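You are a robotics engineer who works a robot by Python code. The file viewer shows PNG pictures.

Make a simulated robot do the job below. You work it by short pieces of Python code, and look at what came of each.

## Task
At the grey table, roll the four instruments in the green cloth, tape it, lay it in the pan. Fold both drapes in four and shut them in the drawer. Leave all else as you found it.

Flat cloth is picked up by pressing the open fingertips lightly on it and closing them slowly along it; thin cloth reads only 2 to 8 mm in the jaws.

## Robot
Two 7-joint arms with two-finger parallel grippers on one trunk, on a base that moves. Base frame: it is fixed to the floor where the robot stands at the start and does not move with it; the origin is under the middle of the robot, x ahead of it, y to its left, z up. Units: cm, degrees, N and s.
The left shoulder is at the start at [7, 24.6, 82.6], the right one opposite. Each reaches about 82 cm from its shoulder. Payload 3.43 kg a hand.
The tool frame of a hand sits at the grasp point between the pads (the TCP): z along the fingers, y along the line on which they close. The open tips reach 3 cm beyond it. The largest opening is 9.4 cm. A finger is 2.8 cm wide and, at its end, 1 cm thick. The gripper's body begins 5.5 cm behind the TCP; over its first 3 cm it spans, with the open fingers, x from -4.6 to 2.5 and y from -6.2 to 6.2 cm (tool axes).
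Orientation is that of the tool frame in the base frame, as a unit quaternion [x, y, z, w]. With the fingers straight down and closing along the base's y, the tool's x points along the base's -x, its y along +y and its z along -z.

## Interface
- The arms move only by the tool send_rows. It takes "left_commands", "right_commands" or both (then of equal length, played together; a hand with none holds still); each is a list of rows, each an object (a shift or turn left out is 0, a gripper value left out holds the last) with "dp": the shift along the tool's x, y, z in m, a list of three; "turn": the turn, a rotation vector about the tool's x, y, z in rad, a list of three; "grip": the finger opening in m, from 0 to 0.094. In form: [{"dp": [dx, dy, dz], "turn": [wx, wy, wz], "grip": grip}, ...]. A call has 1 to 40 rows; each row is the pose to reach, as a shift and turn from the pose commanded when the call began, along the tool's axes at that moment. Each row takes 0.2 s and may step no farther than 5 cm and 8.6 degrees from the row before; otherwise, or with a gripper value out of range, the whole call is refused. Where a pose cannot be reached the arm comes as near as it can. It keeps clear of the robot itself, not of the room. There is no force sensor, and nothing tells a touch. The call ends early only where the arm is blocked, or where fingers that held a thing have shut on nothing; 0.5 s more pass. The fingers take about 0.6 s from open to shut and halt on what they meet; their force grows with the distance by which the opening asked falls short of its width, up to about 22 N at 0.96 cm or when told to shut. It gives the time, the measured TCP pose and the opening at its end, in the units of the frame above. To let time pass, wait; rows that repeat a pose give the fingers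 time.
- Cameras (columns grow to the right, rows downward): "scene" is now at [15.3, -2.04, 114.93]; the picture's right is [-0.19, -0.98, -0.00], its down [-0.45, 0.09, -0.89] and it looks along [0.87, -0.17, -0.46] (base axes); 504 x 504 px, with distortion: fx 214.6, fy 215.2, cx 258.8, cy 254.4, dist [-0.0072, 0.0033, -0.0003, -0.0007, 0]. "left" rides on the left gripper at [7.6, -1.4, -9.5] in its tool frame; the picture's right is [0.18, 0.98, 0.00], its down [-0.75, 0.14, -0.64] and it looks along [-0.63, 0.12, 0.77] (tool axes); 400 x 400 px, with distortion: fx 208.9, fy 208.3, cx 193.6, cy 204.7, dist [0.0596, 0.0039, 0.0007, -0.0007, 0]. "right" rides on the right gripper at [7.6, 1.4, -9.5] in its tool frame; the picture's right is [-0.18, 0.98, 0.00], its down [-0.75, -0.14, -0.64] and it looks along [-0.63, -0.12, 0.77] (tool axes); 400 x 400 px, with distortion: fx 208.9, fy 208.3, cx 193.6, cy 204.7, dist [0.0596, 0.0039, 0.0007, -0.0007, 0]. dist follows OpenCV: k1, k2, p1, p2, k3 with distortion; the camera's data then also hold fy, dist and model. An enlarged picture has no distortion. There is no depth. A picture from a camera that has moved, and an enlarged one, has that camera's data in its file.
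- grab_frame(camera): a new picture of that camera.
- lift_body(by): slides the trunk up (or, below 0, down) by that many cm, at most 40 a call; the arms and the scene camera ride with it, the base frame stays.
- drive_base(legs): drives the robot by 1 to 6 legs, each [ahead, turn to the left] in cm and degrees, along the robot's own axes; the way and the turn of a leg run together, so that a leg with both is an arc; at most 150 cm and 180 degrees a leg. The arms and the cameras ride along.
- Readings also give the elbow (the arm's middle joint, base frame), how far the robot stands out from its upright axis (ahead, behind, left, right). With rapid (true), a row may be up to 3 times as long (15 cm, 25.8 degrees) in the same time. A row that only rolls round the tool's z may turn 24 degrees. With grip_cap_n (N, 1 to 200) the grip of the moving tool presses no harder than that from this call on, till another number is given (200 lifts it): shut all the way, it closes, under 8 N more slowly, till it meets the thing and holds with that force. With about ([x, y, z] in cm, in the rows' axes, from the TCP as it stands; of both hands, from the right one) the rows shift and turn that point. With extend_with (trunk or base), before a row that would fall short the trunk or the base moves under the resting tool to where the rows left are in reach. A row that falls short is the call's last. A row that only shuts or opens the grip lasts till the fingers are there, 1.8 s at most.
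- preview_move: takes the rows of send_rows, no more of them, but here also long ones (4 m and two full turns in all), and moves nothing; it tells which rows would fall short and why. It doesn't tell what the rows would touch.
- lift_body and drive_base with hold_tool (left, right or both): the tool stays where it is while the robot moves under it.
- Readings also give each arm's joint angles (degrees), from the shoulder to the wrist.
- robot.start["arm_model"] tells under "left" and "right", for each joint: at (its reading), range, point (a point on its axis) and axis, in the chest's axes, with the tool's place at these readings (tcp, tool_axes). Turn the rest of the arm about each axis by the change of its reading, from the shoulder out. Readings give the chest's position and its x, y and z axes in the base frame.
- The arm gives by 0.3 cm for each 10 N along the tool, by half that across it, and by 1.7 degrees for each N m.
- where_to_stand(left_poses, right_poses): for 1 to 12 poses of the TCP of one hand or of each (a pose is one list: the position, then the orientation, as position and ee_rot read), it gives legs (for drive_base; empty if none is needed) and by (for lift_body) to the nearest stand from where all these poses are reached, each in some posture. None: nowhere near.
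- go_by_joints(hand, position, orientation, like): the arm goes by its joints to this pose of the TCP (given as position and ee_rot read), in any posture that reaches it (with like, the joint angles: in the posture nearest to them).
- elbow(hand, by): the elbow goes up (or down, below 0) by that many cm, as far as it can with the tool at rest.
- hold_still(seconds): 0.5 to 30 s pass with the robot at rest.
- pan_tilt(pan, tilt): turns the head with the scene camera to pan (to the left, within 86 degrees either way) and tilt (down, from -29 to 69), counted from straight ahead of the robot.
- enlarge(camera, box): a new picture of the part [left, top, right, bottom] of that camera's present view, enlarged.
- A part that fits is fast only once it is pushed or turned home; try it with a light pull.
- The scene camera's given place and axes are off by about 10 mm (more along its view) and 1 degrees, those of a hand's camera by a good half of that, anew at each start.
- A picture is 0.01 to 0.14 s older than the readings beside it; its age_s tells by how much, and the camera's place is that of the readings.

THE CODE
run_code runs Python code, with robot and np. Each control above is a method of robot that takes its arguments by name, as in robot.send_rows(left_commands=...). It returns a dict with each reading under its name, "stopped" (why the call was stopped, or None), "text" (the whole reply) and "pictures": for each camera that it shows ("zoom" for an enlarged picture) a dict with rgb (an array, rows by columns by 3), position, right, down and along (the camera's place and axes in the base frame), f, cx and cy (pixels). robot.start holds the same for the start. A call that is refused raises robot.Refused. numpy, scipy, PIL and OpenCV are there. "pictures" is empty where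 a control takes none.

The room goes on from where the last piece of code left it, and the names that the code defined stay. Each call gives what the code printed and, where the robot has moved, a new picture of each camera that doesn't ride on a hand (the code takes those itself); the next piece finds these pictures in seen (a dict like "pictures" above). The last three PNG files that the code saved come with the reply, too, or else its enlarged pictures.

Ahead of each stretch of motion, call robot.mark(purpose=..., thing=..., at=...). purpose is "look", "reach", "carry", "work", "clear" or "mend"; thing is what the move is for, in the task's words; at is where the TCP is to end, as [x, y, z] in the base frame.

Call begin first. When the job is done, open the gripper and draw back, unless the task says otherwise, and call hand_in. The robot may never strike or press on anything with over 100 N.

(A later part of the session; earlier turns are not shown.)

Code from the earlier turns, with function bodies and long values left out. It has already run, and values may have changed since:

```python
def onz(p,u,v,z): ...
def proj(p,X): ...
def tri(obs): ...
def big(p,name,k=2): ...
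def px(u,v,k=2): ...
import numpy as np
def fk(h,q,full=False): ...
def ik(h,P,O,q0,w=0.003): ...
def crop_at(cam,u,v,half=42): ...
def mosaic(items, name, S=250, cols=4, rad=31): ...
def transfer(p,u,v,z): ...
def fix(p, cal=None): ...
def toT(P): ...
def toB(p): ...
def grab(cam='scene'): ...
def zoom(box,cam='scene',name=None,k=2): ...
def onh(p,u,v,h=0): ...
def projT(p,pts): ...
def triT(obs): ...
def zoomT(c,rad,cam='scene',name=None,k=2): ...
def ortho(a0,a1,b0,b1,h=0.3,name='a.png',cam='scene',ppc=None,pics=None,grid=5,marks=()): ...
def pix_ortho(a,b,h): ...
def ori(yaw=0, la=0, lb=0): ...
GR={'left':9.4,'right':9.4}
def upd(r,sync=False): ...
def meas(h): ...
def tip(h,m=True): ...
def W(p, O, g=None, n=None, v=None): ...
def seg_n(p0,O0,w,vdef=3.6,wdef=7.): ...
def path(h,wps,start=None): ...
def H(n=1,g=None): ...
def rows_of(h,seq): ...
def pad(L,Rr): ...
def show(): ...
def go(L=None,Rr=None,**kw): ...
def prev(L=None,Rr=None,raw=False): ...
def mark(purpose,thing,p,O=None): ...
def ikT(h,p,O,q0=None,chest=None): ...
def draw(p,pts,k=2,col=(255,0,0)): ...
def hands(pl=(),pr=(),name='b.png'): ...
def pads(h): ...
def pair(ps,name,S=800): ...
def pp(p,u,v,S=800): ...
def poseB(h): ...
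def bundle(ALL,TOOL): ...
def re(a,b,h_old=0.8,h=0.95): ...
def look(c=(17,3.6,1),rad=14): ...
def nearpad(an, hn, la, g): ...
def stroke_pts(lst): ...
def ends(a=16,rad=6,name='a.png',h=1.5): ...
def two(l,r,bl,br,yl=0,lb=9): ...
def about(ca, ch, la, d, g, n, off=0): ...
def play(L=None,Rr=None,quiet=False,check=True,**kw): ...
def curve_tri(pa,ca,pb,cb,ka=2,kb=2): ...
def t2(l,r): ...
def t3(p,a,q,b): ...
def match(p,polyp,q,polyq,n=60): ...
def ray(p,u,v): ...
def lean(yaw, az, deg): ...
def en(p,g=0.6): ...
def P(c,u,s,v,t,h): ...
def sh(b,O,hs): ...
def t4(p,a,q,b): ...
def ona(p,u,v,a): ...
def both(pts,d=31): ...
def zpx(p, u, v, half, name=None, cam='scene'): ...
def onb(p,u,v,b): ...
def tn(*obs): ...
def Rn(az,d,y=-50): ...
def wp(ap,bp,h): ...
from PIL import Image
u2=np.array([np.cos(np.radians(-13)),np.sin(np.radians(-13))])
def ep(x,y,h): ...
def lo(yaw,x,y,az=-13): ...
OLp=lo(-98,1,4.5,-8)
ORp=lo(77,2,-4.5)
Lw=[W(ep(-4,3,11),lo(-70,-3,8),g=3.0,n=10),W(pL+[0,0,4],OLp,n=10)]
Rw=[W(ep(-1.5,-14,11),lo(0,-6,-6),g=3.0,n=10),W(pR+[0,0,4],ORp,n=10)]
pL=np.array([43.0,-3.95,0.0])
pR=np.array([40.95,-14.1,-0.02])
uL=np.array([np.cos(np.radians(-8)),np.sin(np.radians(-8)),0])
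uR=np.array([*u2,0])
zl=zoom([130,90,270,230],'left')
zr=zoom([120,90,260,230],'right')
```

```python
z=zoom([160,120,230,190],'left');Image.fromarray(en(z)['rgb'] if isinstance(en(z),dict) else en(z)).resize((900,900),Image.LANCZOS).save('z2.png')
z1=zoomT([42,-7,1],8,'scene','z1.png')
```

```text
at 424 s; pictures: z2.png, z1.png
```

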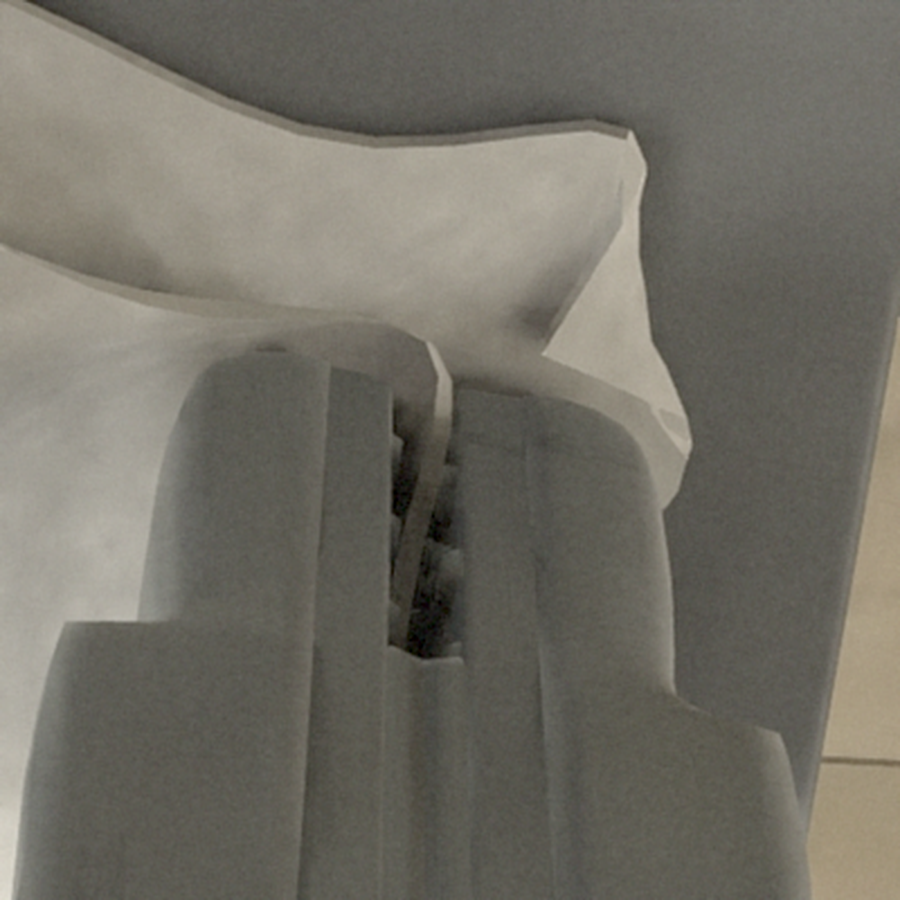

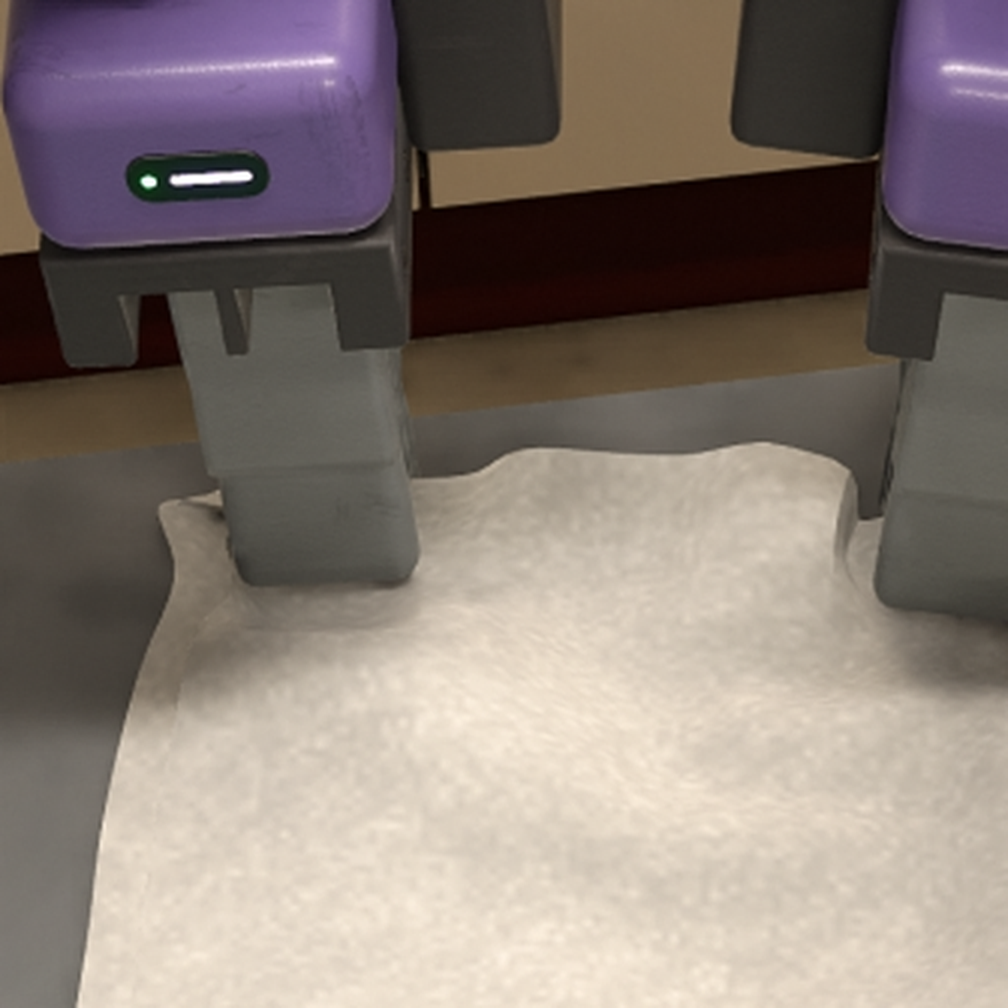

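```python
OLp=lo(-98,6.5,3,-8)
mark('mend','white drape',[42.7,-3.9,1.8],OLp)
GR['left']=0.2
go([W([42.5,-3.95,0.9],lo(-98,3,4,-8),n=2),W([42.7,-3.9,2.2],OLp,g=3.4,n=3)],None)
zl=zoom([130,90,270,230],'left');pair([en(zl) if isinstance(en(zl),dict) else zl],'z.png')
z1=zoomT([42,-7,1],8,'scene','z1.png')
print(np.round(pads('left'),2))
```

```text
L tip [43.01 -3.87  2.04] err [ 0.31  0.03 -0.16] rot 0.3 grip 3.41 q [86.1, -1.4, 73.6, 27.3, -40.4, -100.3, -29.6] el [18. 15. 29.]
R tip [ 40.63 -14.02   0.23] err [ 0.26 -0.05  0.25] rot 0.5 grip 0.66 q [94.5, -4.0, 46.4, 37.9, -21.9, -80.1, -33.8] el [ 11. -26.  32.]
t 426.3 chest [-21.     0.34  32.31]
[[41.15 -5.02  2.31]
 [44.51 -5.48  1.92]
 [41.52 -2.25  2.17]
 [44.87 -2.71  1.78]]
at 426 s; pictures: scene, z.png, z1.png
```

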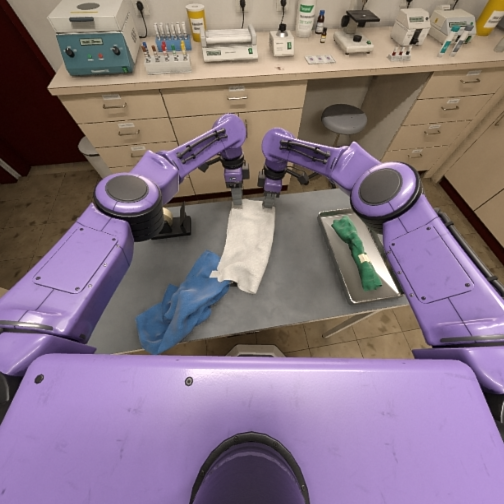

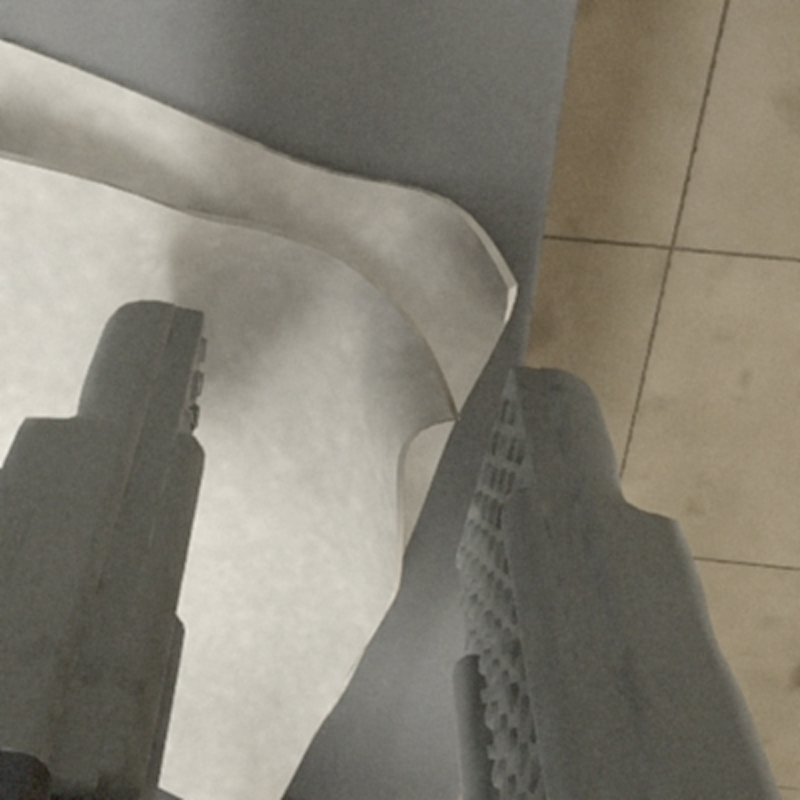

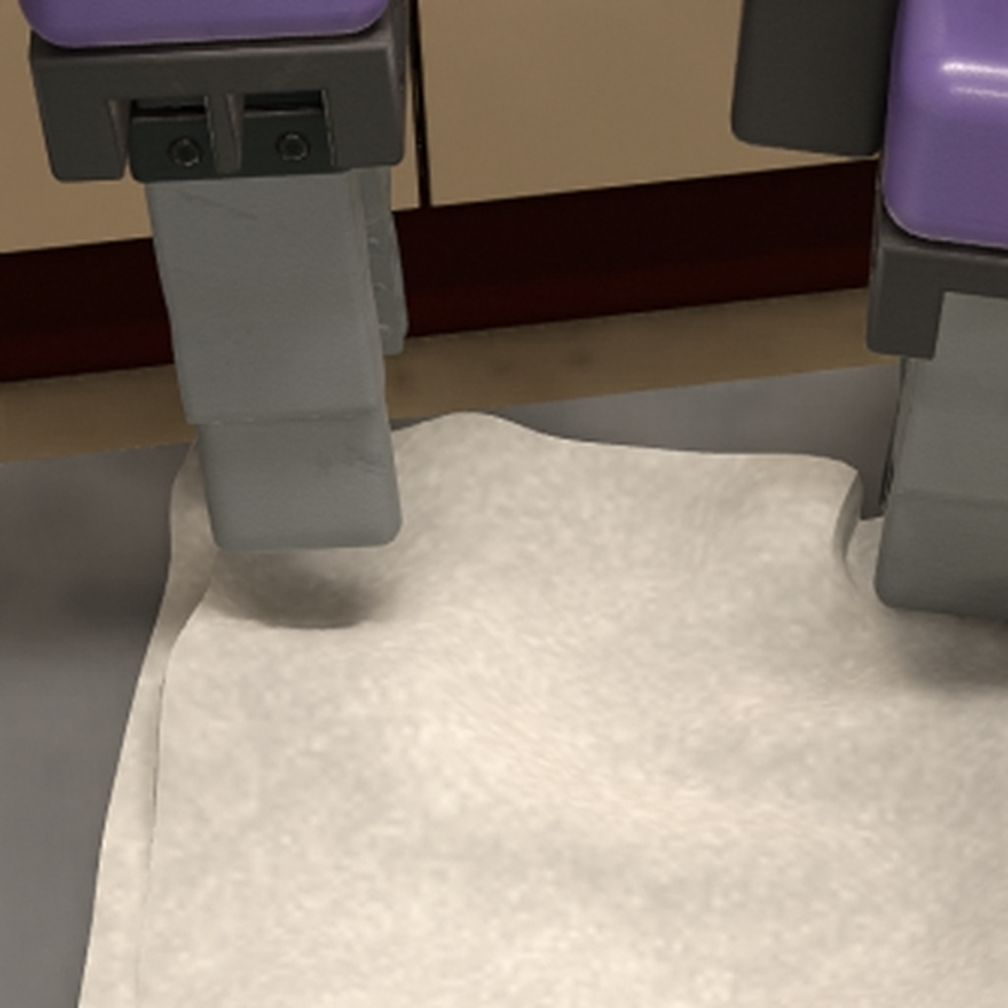

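```python
for u,h in [((516,288),0.8),((516,288),0.3),((460,415),0.2),((455,418),1.2),((410,550),0.2),((380,620),0.3),((300,770),0.3),((400,185),0.2),((250,228),0.6),((545,236),0)]: print('L',u,onh(zl,*pp(zl,*u),h).round(2))
```

```text
L (516, 288) [44.76 -2.41  0.8 ]
L (516, 288) [44.77 -2.64  0.3 ]
L (460, 415) [44.27 -4.57  0.2 ]
L (455, 418) [44.21 -4.04  1.2 ]
L (410, 550) [43.76 -6.94  0.2 ]
L (380, 620) [43.4  -8.29  0.3 ]
L (300, 770) [ 42.19 -11.97   0.3 ]
L (400, 185) [43.23 -1.54  0.2 ]
L (250, 228) [41.47 -2.09  0.6 ]
L (545, 236) [45.05 -2.07 -0.  ]
at 426 s; pictures: none, as the robot has not moved
```

```python
OLp=lo(-103,6.5,3);pL=np.array([42.62,-4.2,0.05])
try:
    go([W(pL+[0,0,0.8],OLp,n=2),W(pL,OLp,n=2),W(pL-1.15*uR+[0,0,-0.05],OLp,g=0,n=9),H(2)],None)
except Exception as e: print('EXC',e)
z=zoom([150,110,240,200],'left');pair([en(z)],'z.png')
```

```text
L tip [41.92 -4.02  0.19] err [ 0.42 -0.08  0.19] rot 0.2 grip 0.51 q [85.4, 0.6, 72.0, 32.6, -41.9, -96.9, -33.6] el [18. 16. 29.]
R tip [ 40.58 -14.02   0.23] err [ 0.21 -0.06  0.25] rot 0.4 grip 0.66 q [94.4, -4.0, 46.4, 37.9, -22.0, -80.0, -33.9] el [ 11. -26.  32.]
t 429.3 chest [-21.09   0.33  32.32]
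at 429 s; pictures: scene, z.png
```

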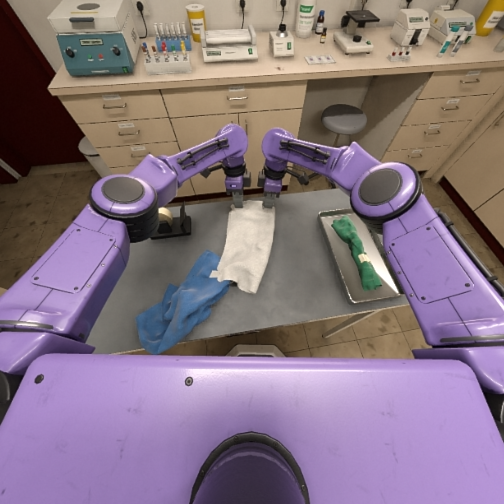

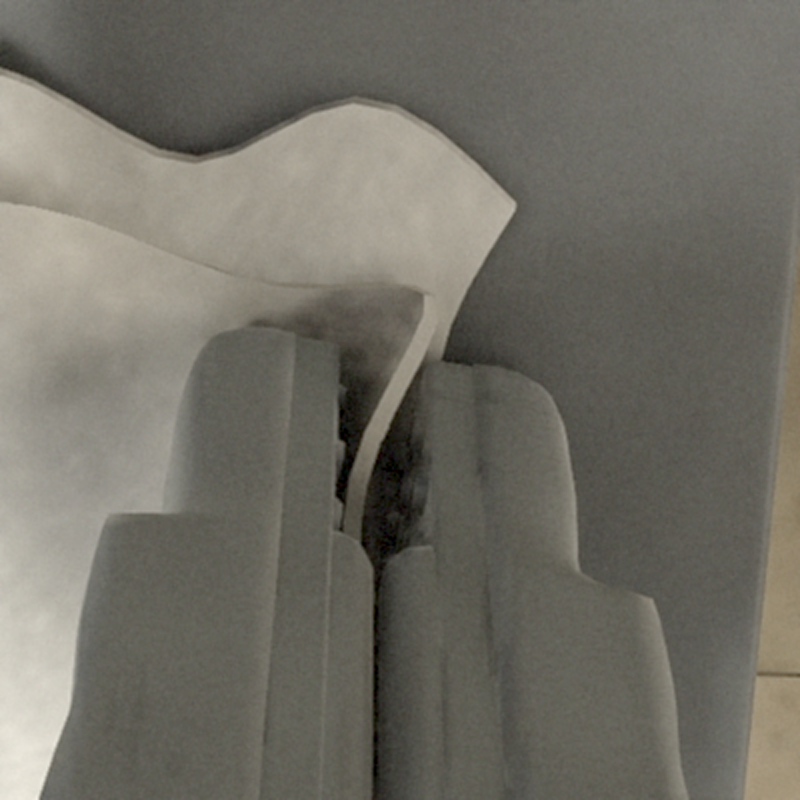

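```python
L0=np.array([41.5,-3.95,0]);R0=np.array([40.35,-13.95,0]);L1=np.array([17.6,4.0,4.6]);R1=np.array([11.8,-4.1,2.4])
def arc(s):
    k=(1-np.cos(np.pi*s))/2;az=-13-23*k
    l=L0+(L1-L0)*k+[0,0,8.3*np.sin(np.pi*s)];r=R0+(R1-R0)*k+[0,0,11*np.sin(np.pi*s)]
    return l,lo(az-90,6.5-28.5*s,4.5,az),r,lo(az+90,2-24*s,-4.5,az)
def rows(ss,n=2):
    A=[arc(s) for s in ss];return [W(a[0],a[1],n=n) for a in A],[W(a[2],a[3],n=n) for a in A]
prev(*rows([.1,.2,.3,.4,.5,.6,.7,.8,.9,1]))
mark('work','white drape',L1,arc(1)[1])
go(*rows([.1,.2,.3,.4,.5]))
pl,pr=hands(name='b.png')
z1=zoomT([27,-4,5],22,'scene','z1.png')
```

```text
Traceback (most recent call last):
  File "code179", line 8, in <module>
    prev(*rows([.1,.2,.3,.4,.5,.6,.7,.8,.9,1]))
    ~~~~^^^^^^^^^^^^^^^^^^^^^^^^^^^^^^^^^^^^^^^
ValueError: Expected `matrix` to have shape (3, 3) or (N, 3, 3), got (3,)
at 429 s; pictures: none, as the robot has not moved
```

```python
import dis
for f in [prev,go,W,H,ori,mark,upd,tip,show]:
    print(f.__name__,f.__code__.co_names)
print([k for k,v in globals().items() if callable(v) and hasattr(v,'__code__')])
def names(c):
    s=set(c.co_names)
    for k in c.co_consts:
        if hasattr(k,'co_names'): s|=names(k)
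    return s
for k,v in list(globals().items()):
    if hasattr(v,'__code__'):
        hit=names(v.__code__)&{'R0','L0','L1','R1','rows','arc','u2','v2','E0','ep','lo','pL','pR','uL','uR'}
        if hit: print(k,hit)
```

```text
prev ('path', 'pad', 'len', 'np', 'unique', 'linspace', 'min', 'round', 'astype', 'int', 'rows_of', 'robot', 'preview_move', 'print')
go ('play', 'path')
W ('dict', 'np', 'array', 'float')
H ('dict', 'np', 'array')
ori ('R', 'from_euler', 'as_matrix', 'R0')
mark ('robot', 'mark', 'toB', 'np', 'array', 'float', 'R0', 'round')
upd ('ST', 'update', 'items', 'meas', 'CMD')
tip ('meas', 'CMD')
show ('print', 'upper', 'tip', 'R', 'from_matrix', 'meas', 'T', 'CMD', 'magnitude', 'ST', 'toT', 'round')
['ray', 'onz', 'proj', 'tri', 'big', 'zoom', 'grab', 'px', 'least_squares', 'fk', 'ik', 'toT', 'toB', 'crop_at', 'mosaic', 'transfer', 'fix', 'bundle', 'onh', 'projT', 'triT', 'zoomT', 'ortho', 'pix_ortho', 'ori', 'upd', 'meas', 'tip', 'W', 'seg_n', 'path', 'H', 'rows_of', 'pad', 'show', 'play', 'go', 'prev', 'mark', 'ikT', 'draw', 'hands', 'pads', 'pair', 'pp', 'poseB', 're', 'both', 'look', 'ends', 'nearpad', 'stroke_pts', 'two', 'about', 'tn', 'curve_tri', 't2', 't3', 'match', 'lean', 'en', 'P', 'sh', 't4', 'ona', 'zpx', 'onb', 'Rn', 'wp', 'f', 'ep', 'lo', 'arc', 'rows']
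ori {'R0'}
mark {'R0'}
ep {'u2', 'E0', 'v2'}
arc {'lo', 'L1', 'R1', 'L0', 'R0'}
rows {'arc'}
at 429 s; pictures: none, as the robot has not moved
```

```python
R0=np.diag([-1.,1,-1])
assert np.allclose(lo(-103,6.5,3),OLp) and np.allclose(lo(77,2,-4.5),ORp)
aL0=np.array([41.5,-3.95,0]);aR0=np.array([40.35,-13.95,0]);aL1=np.array([17.6,4.0,4.6]);aR1=np.array([11.8,-4.1,2.4])
def arcw(s):
    k=(1-np.cos(np.pi*s))/2;az=-13-23*k
    l=aL0+(aL1-aL0)*k+[0,0,8.3*np.sin(np.pi*s)];r=aR0+(aR1-aR0)*k+[0,0,11*np.sin(np.pi*s)]
    return l,lo(az-90,6.5-28.5*s,4.5,az),r,lo(az+90,2-24*s,-4.5,az)
def arows(ss,n=2):
    A=[arcw(s) for s in ss];return [W(a[0],a[1],n=n) for a in A],[W(a[2],a[3],n=n) for a in A]
print(prev(*arows([.1,.2,.3,.4,.5,.6,.7,.8,.9,1]))['text'])
mark('work','white drape',aL1,arcw(1)[1])
go(*arows([.1,.2,.3,.4,.5]))
pl,pr=hands(name='b.png')
z1=zoomT([27,-4,5],22,'scene','z1.png')
```

```text
20 rows: every row is in reach
every row is in reach
L tip [29.79  0.02 10.49] err [ 0.24 -0.01 -0.11] rot 0.4 grip 0.2 q [106.3, 36.3, 71.6, 104.7, -58.3, -83.5, -14.5] el [17. 34. 38.]
R tip [26.24 -9.   12.1 ] err [ 0.16  0.02 -0.1 ] rot 0.3 grip 0.22 q [138.1, 3.9, 42.8, 103.3, -36.0, -53.1, 4.8] el [  2. -29.  52.]
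t 432.7 chest [-20.91   0.35  32.24]
at 433 s; pictures: scene, b.png, z1.png
```

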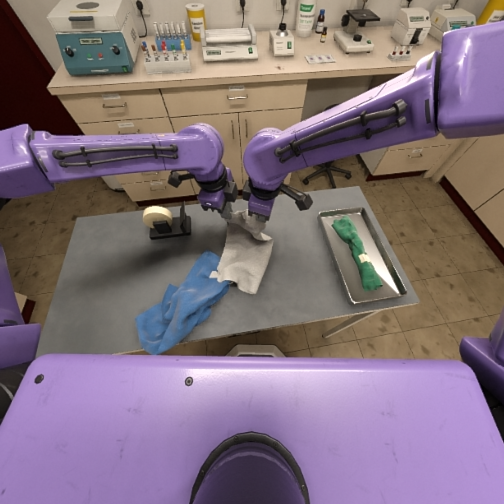

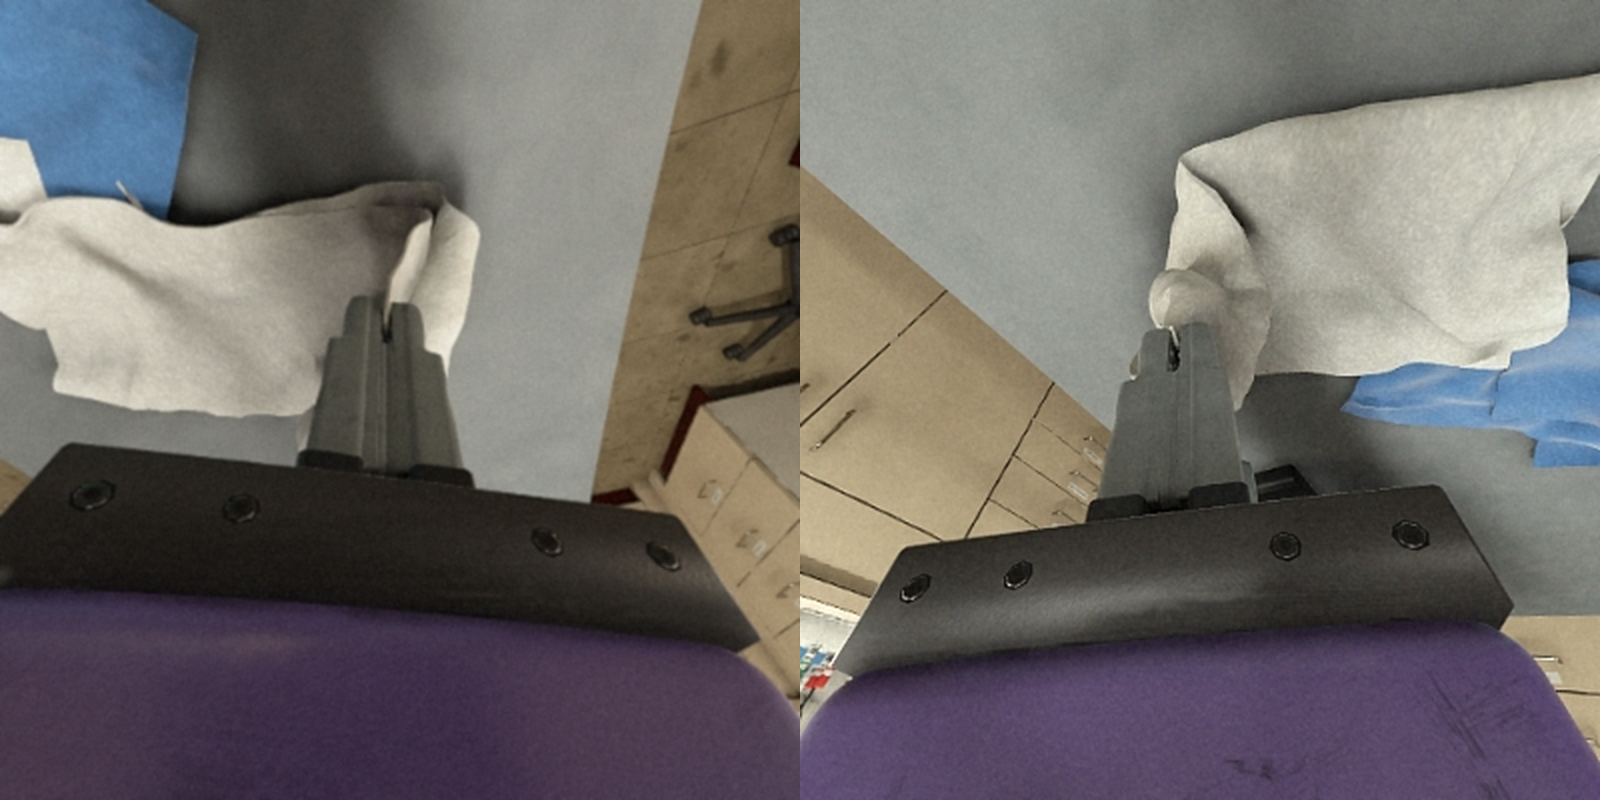

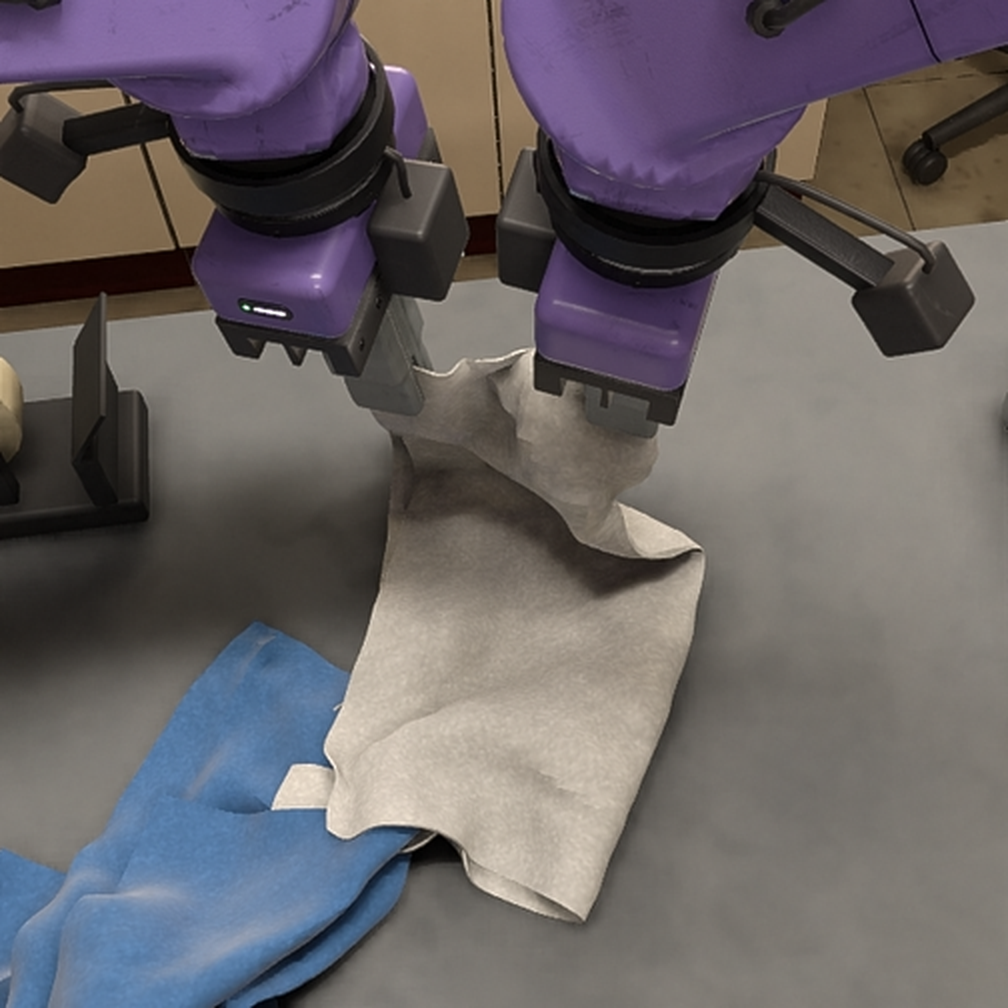

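```python
zl=zoom([130,80,280,230],'left');zr=zoom([130,70,280,220],'right');pair([en(zl),en(zr)],'z.png')
z1=zoomT([29,-5,8],9,'scene','z1.png')
```

```text
at 433 s; pictures: z.png, z1.png
```

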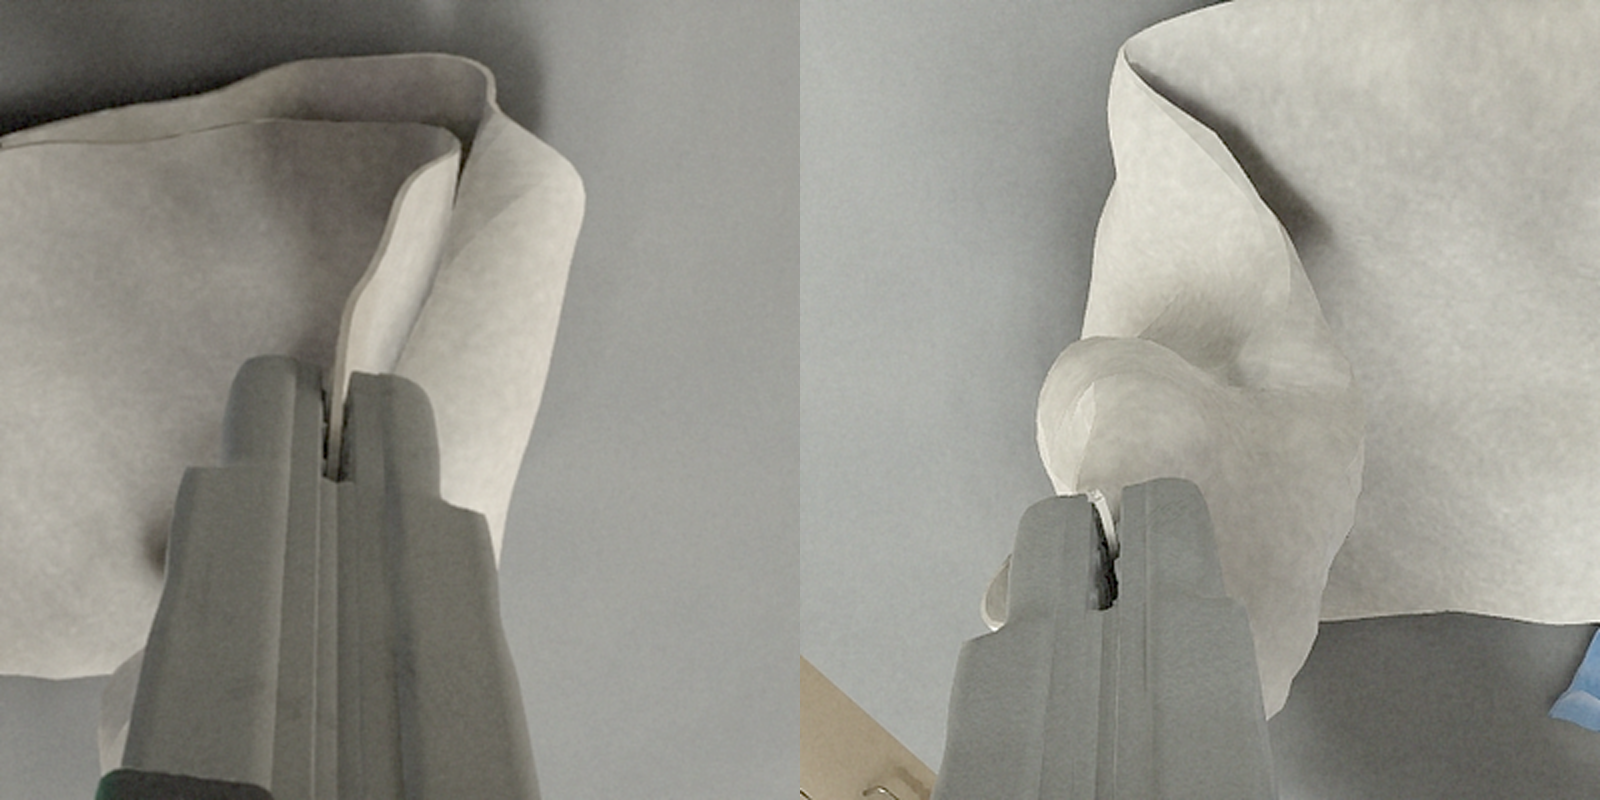

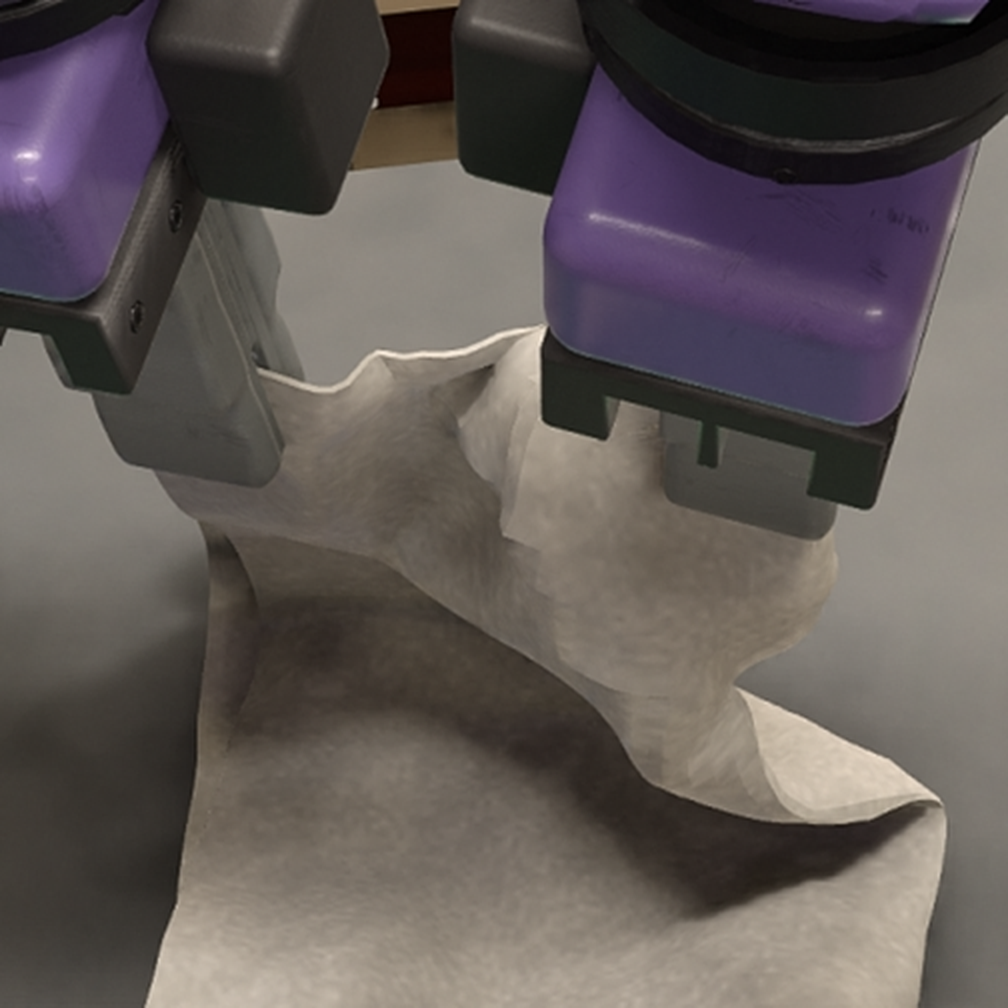

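```python
go(*arows([.6,.7,.8,.9,.96]))
pl,pr=hands(name='b.png')
z1=zoomT([20,-3,3],17,'scene','z1.png')
```

```text
L tip [17.98  3.98  5.56] err [ 0.29  0.01 -0.07] rot 0.5 grip 0.2 q [101.5, 56.1, 65.8, 140.4, -93.5, -72.4, -7.7] el [12. 42. 35.]
R tip [12.13 -4.1   3.6 ] err [ 0.22  0.04 -0.17] rot 0.4 grip 0.22 q [130.0, -7.2, 55.7, 124.4, -72.8, -62.4, 77.7] el [  5. -23.  49.]
t 436.8 chest [-20.9    0.34  32.21]
at 437 s; pictures: scene, b.png, z1.png
```

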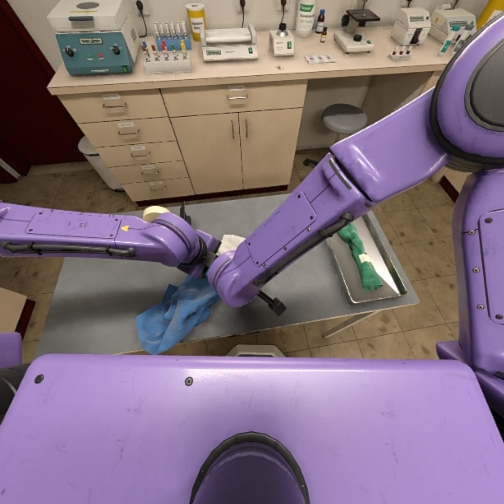

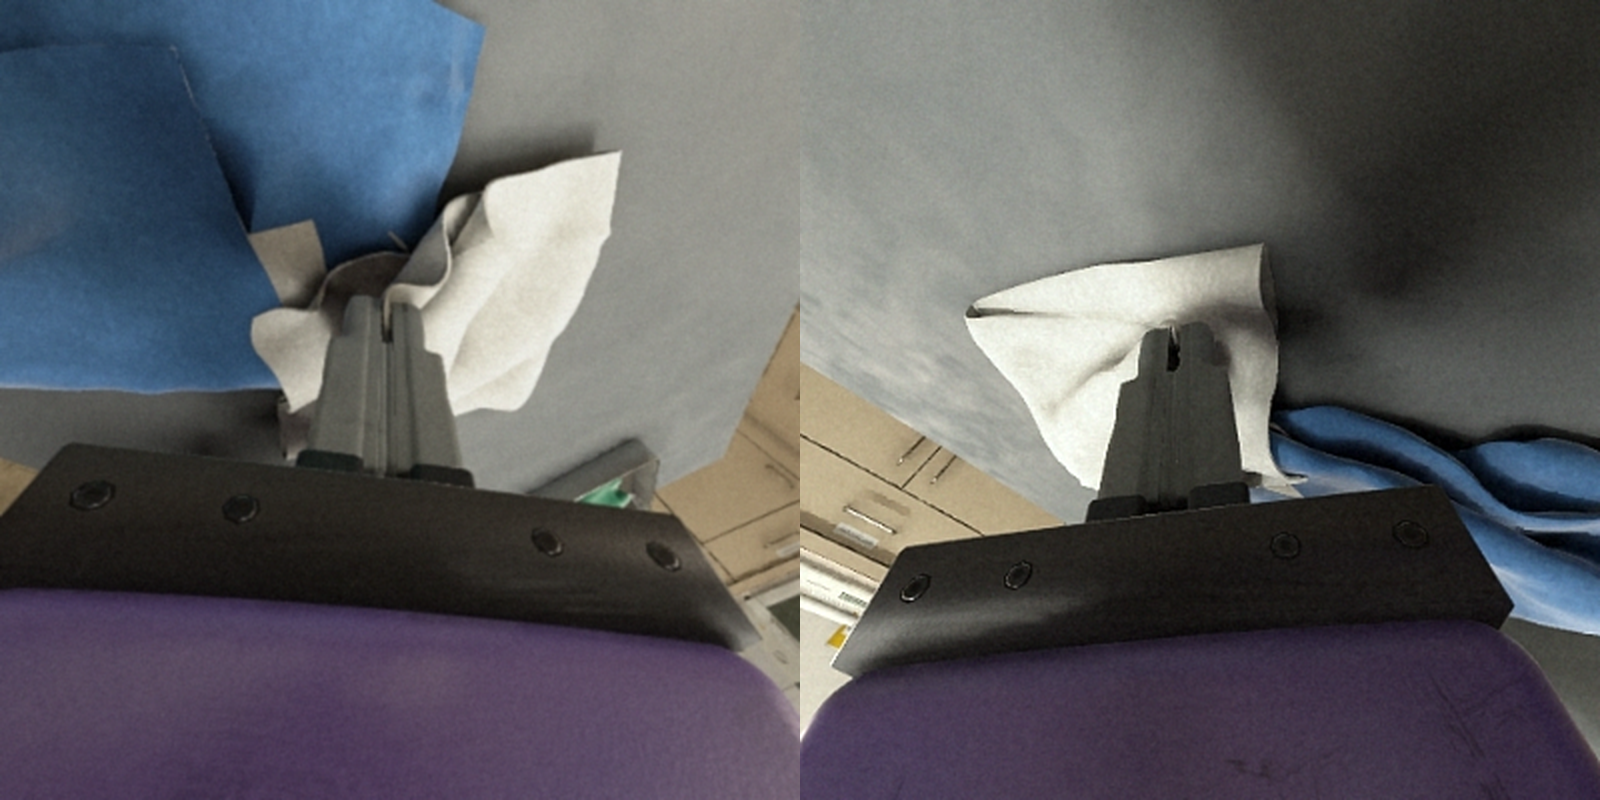

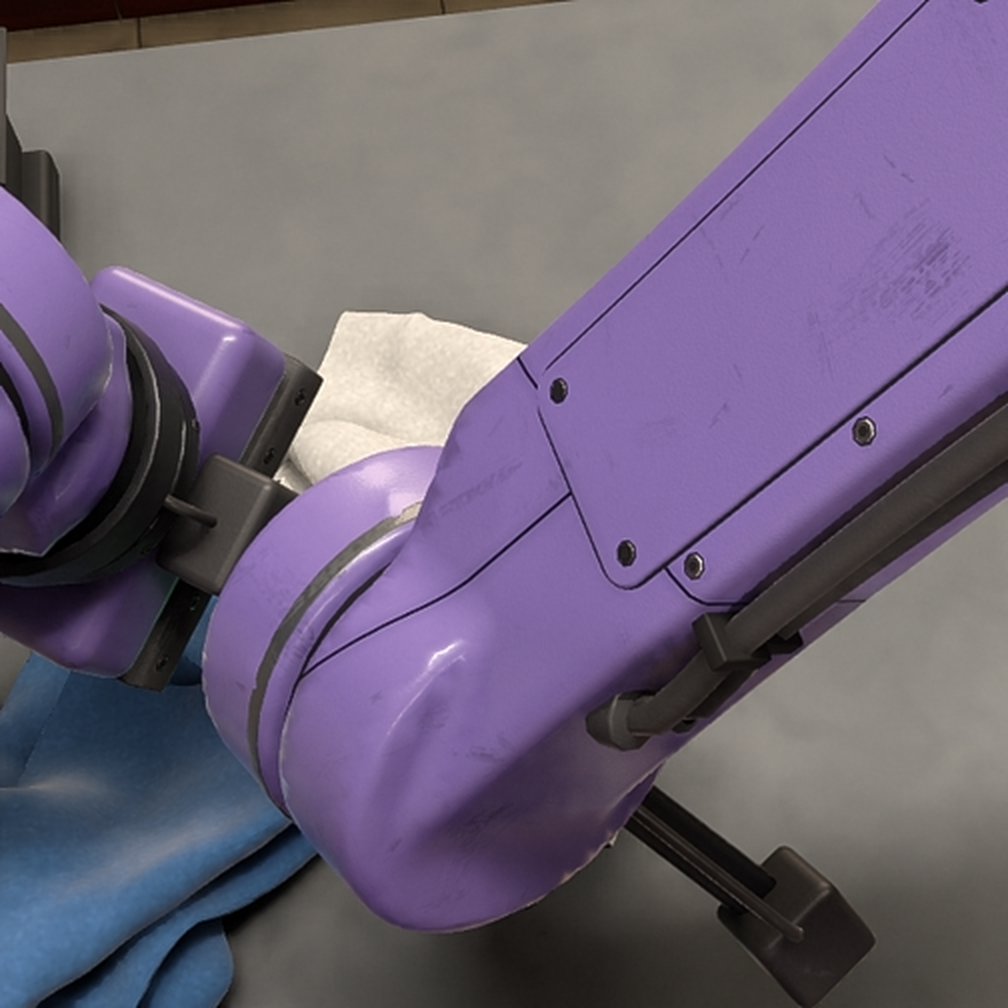

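```python
u3=np.array([0.81,-0.59,0]);_,OL,_,OR=arcw(1)
l1=np.array([16.7,4.6,4.2]);r1=np.array([11.0,-3.6,2.2])
go([W(l1,OL,n=3)],[W(r1,OR,n=3)])
mark('clear','white drape',[22,8,13],OL)
go([W(l1-0.7*u3+[0,0,0.3],OL,g=3,n=4),W(l1-2*u3+[0,0,3.5],OL,n=2),W([21,8,14],lo(-115,-5,6),n=5)],
   [W(r1-0.7*u3+[0,0,0.3],OR,g=3,n=4),W(r1-2*u3+[0,-.5,3.5],OR,n=2),W([13,-14,15],lo(65,-5,-8),n=5)])
pl,pr=hands(name='b.png')
z1=zoomT([20,-3,2],16,'scene','z1.png')
```

```text
L tip [17.06  4.6   4.13] err [ 0.36  0.   -0.07] rot 0.3 grip 0.2 q [99.4, 57.9, 63.6, 142.6, -100.2, -71.2, -6.3] el [12. 43. 34.]
R tip [11.23 -3.58  2.02] err [ 0.23  0.02 -0.18] rot 0.5 grip 0.22 q [129.4, -11.3, 54.9, 124.2, -75.5, -61.4, 82.7] el [  5. -21.  49.]
t 437.8 chest [-20.91   0.37  32.21]
PREVIEW 11 left hand would fall short: row 5, 6, 7 (row 5: joint 4 at its end (1 is at the shoulder); short by 1.8 cm and 0.0 degrees; another posture of the arm reaches the last pose; with extend_with the robot looks for a place from which the rows are in reach)
Traceback (most recent call last):
  File "code184", line 5, in <module>
    go([W(l1-0.7*u3+[0,0,0.3],OL,g=3,n=4),W(l1-2*u3+[0,0,3.5],OL,n=2),W([21,8,14],lo(-115,-5,6),n=5)],
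    ~~^^^^^^^^^^^^^^^^^^^^^^^^^^^^^^^^^^^^^^^^^^^^^^^^^^^^^^^^^^^^^^^^^^^^^^^^^^^^^^^^^^^^^^^^^^^^^^^^
  File "code68", line 8, in play
    if t.count('every row is in reach')<1 or 'short' in t: print('PREVIEW',n,t);raise RuntimeError('preview')
                                                                                ^^^^^^^^^^^^^^^^^^^^^^^^^^^^^
RuntimeError: preview
at 438 s; pictures: scene
```

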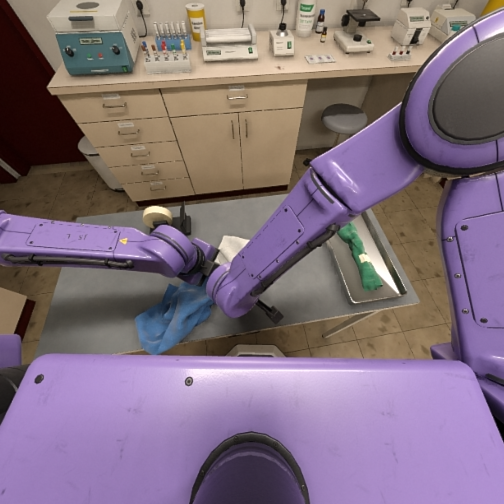

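```python
OLa=lo(-126,-18,4.5,-36)
mark('clear','white drape',[23,7,13],OL)
go([W(l1-0.6*u3+[0,0,0.3],OLa,g=3,n=4),W(l1-1*u3+[0,0,3.5],lo(-124,-12,4.5,-36),n=2),W([23,7,13],lo(-112,-3,6),n=5)],
   [W(r1-0.7*u3+[0,0,0.3],OR,g=3,n=4),W(r1-2*u3+[0,-.5,3.5],OR,n=2),W([13,-15,15],lo(65,-5,-8),n=5)])
pl,pr=hands(name='b.png')
z1=zoomT([20,-3,2],16,'scene','z1.png')
```

```text
L tip [23.33  6.9  12.94] err [ 0.33 -0.1  -0.06] rot 0.2 grip 2.99 q [113.7, 52.2, 69.4, 122.3, -52.3, -88.8, -9.5] el [12. 41. 39.]
R tip [ 13.24 -15.03  14.8 ] err [ 0.24 -0.03 -0.2 ] rot 0.7 grip 3.01 q [133.6, 43.7, 57.3, 133.7, -50.7, -71.8, 22.7] el [ -4. -46.  47.]
t 440.6 chest [-20.91   0.33  32.24]
at 441 s; pictures: scene, b.png, z1.png
```

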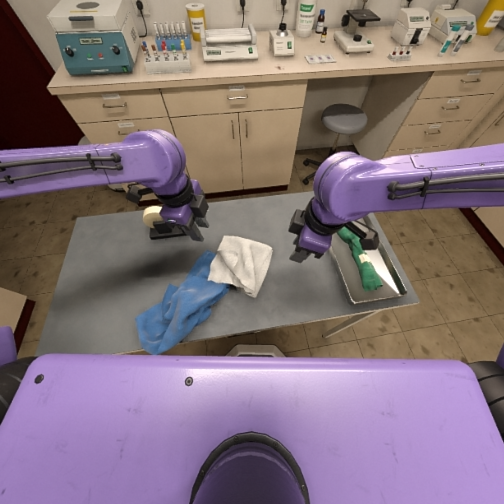

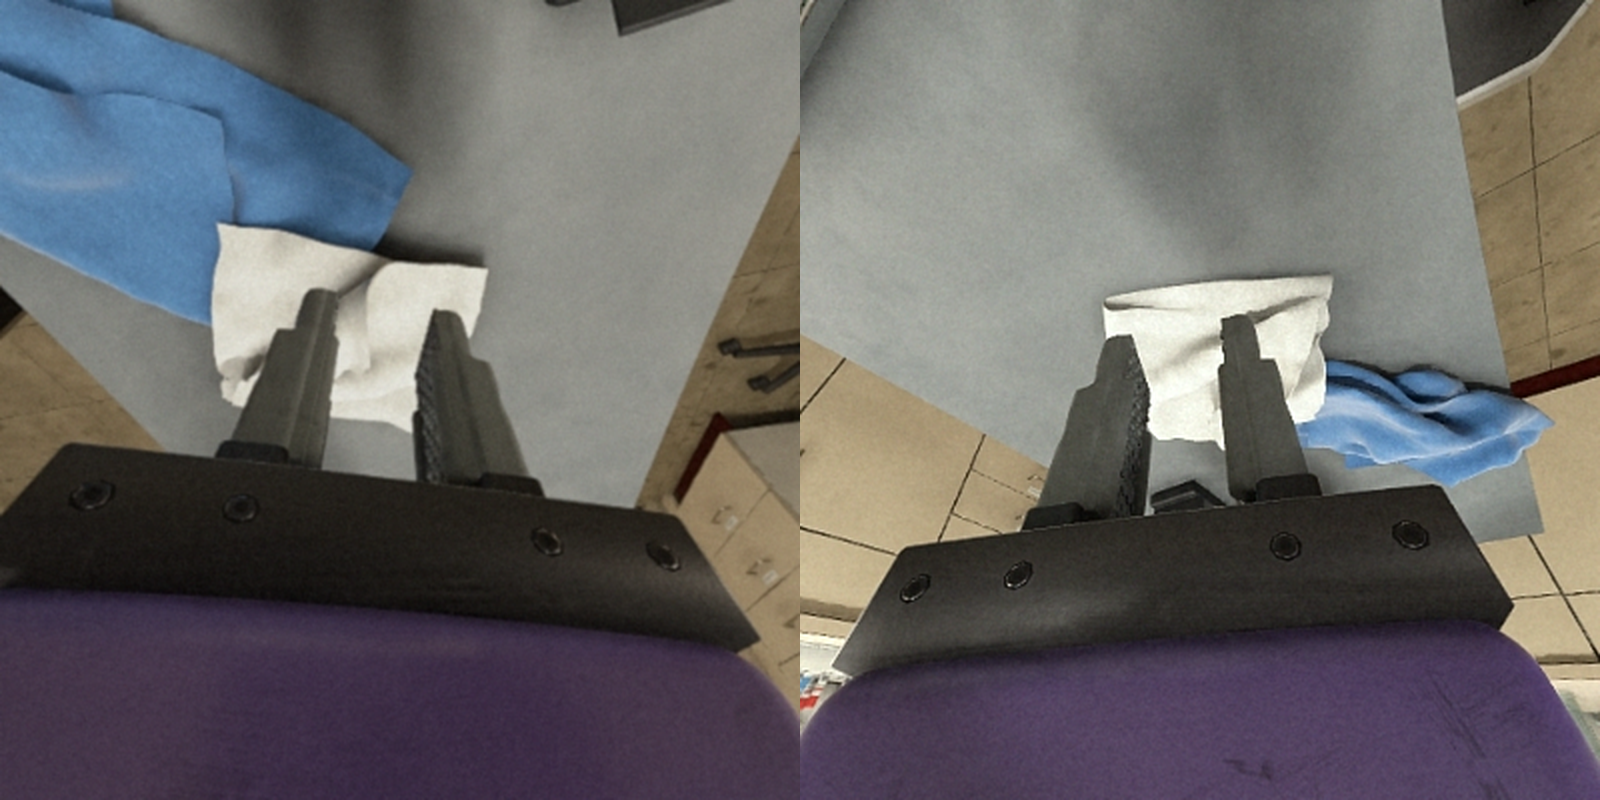

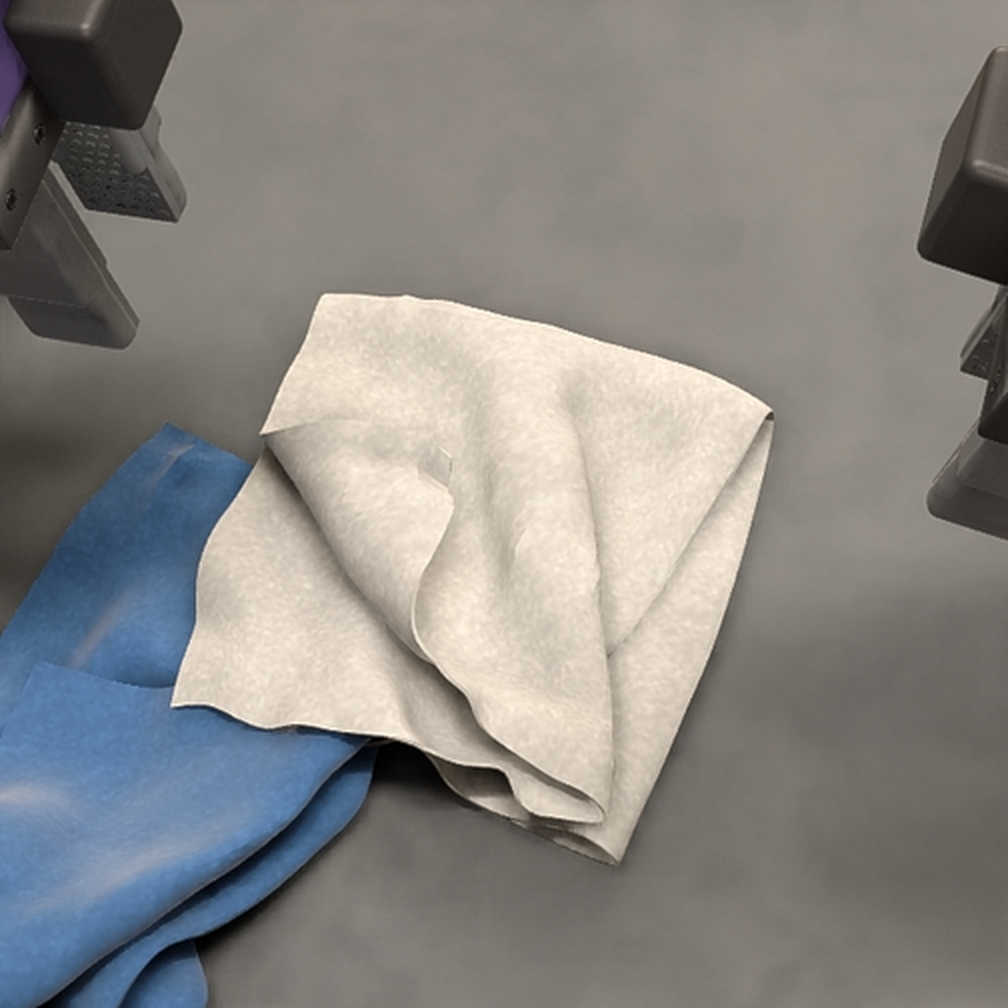

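```python
zs=zoomT([20,0,3],7,'scene');zl=zoom([140,120,220,200],'left');zr=zoom([200,150,280,230],'right')
pair([zs,zl],'z.png');pair([zr],'z2.png')
```

```text
at 441 s; pictures: z.png, z2.png
```

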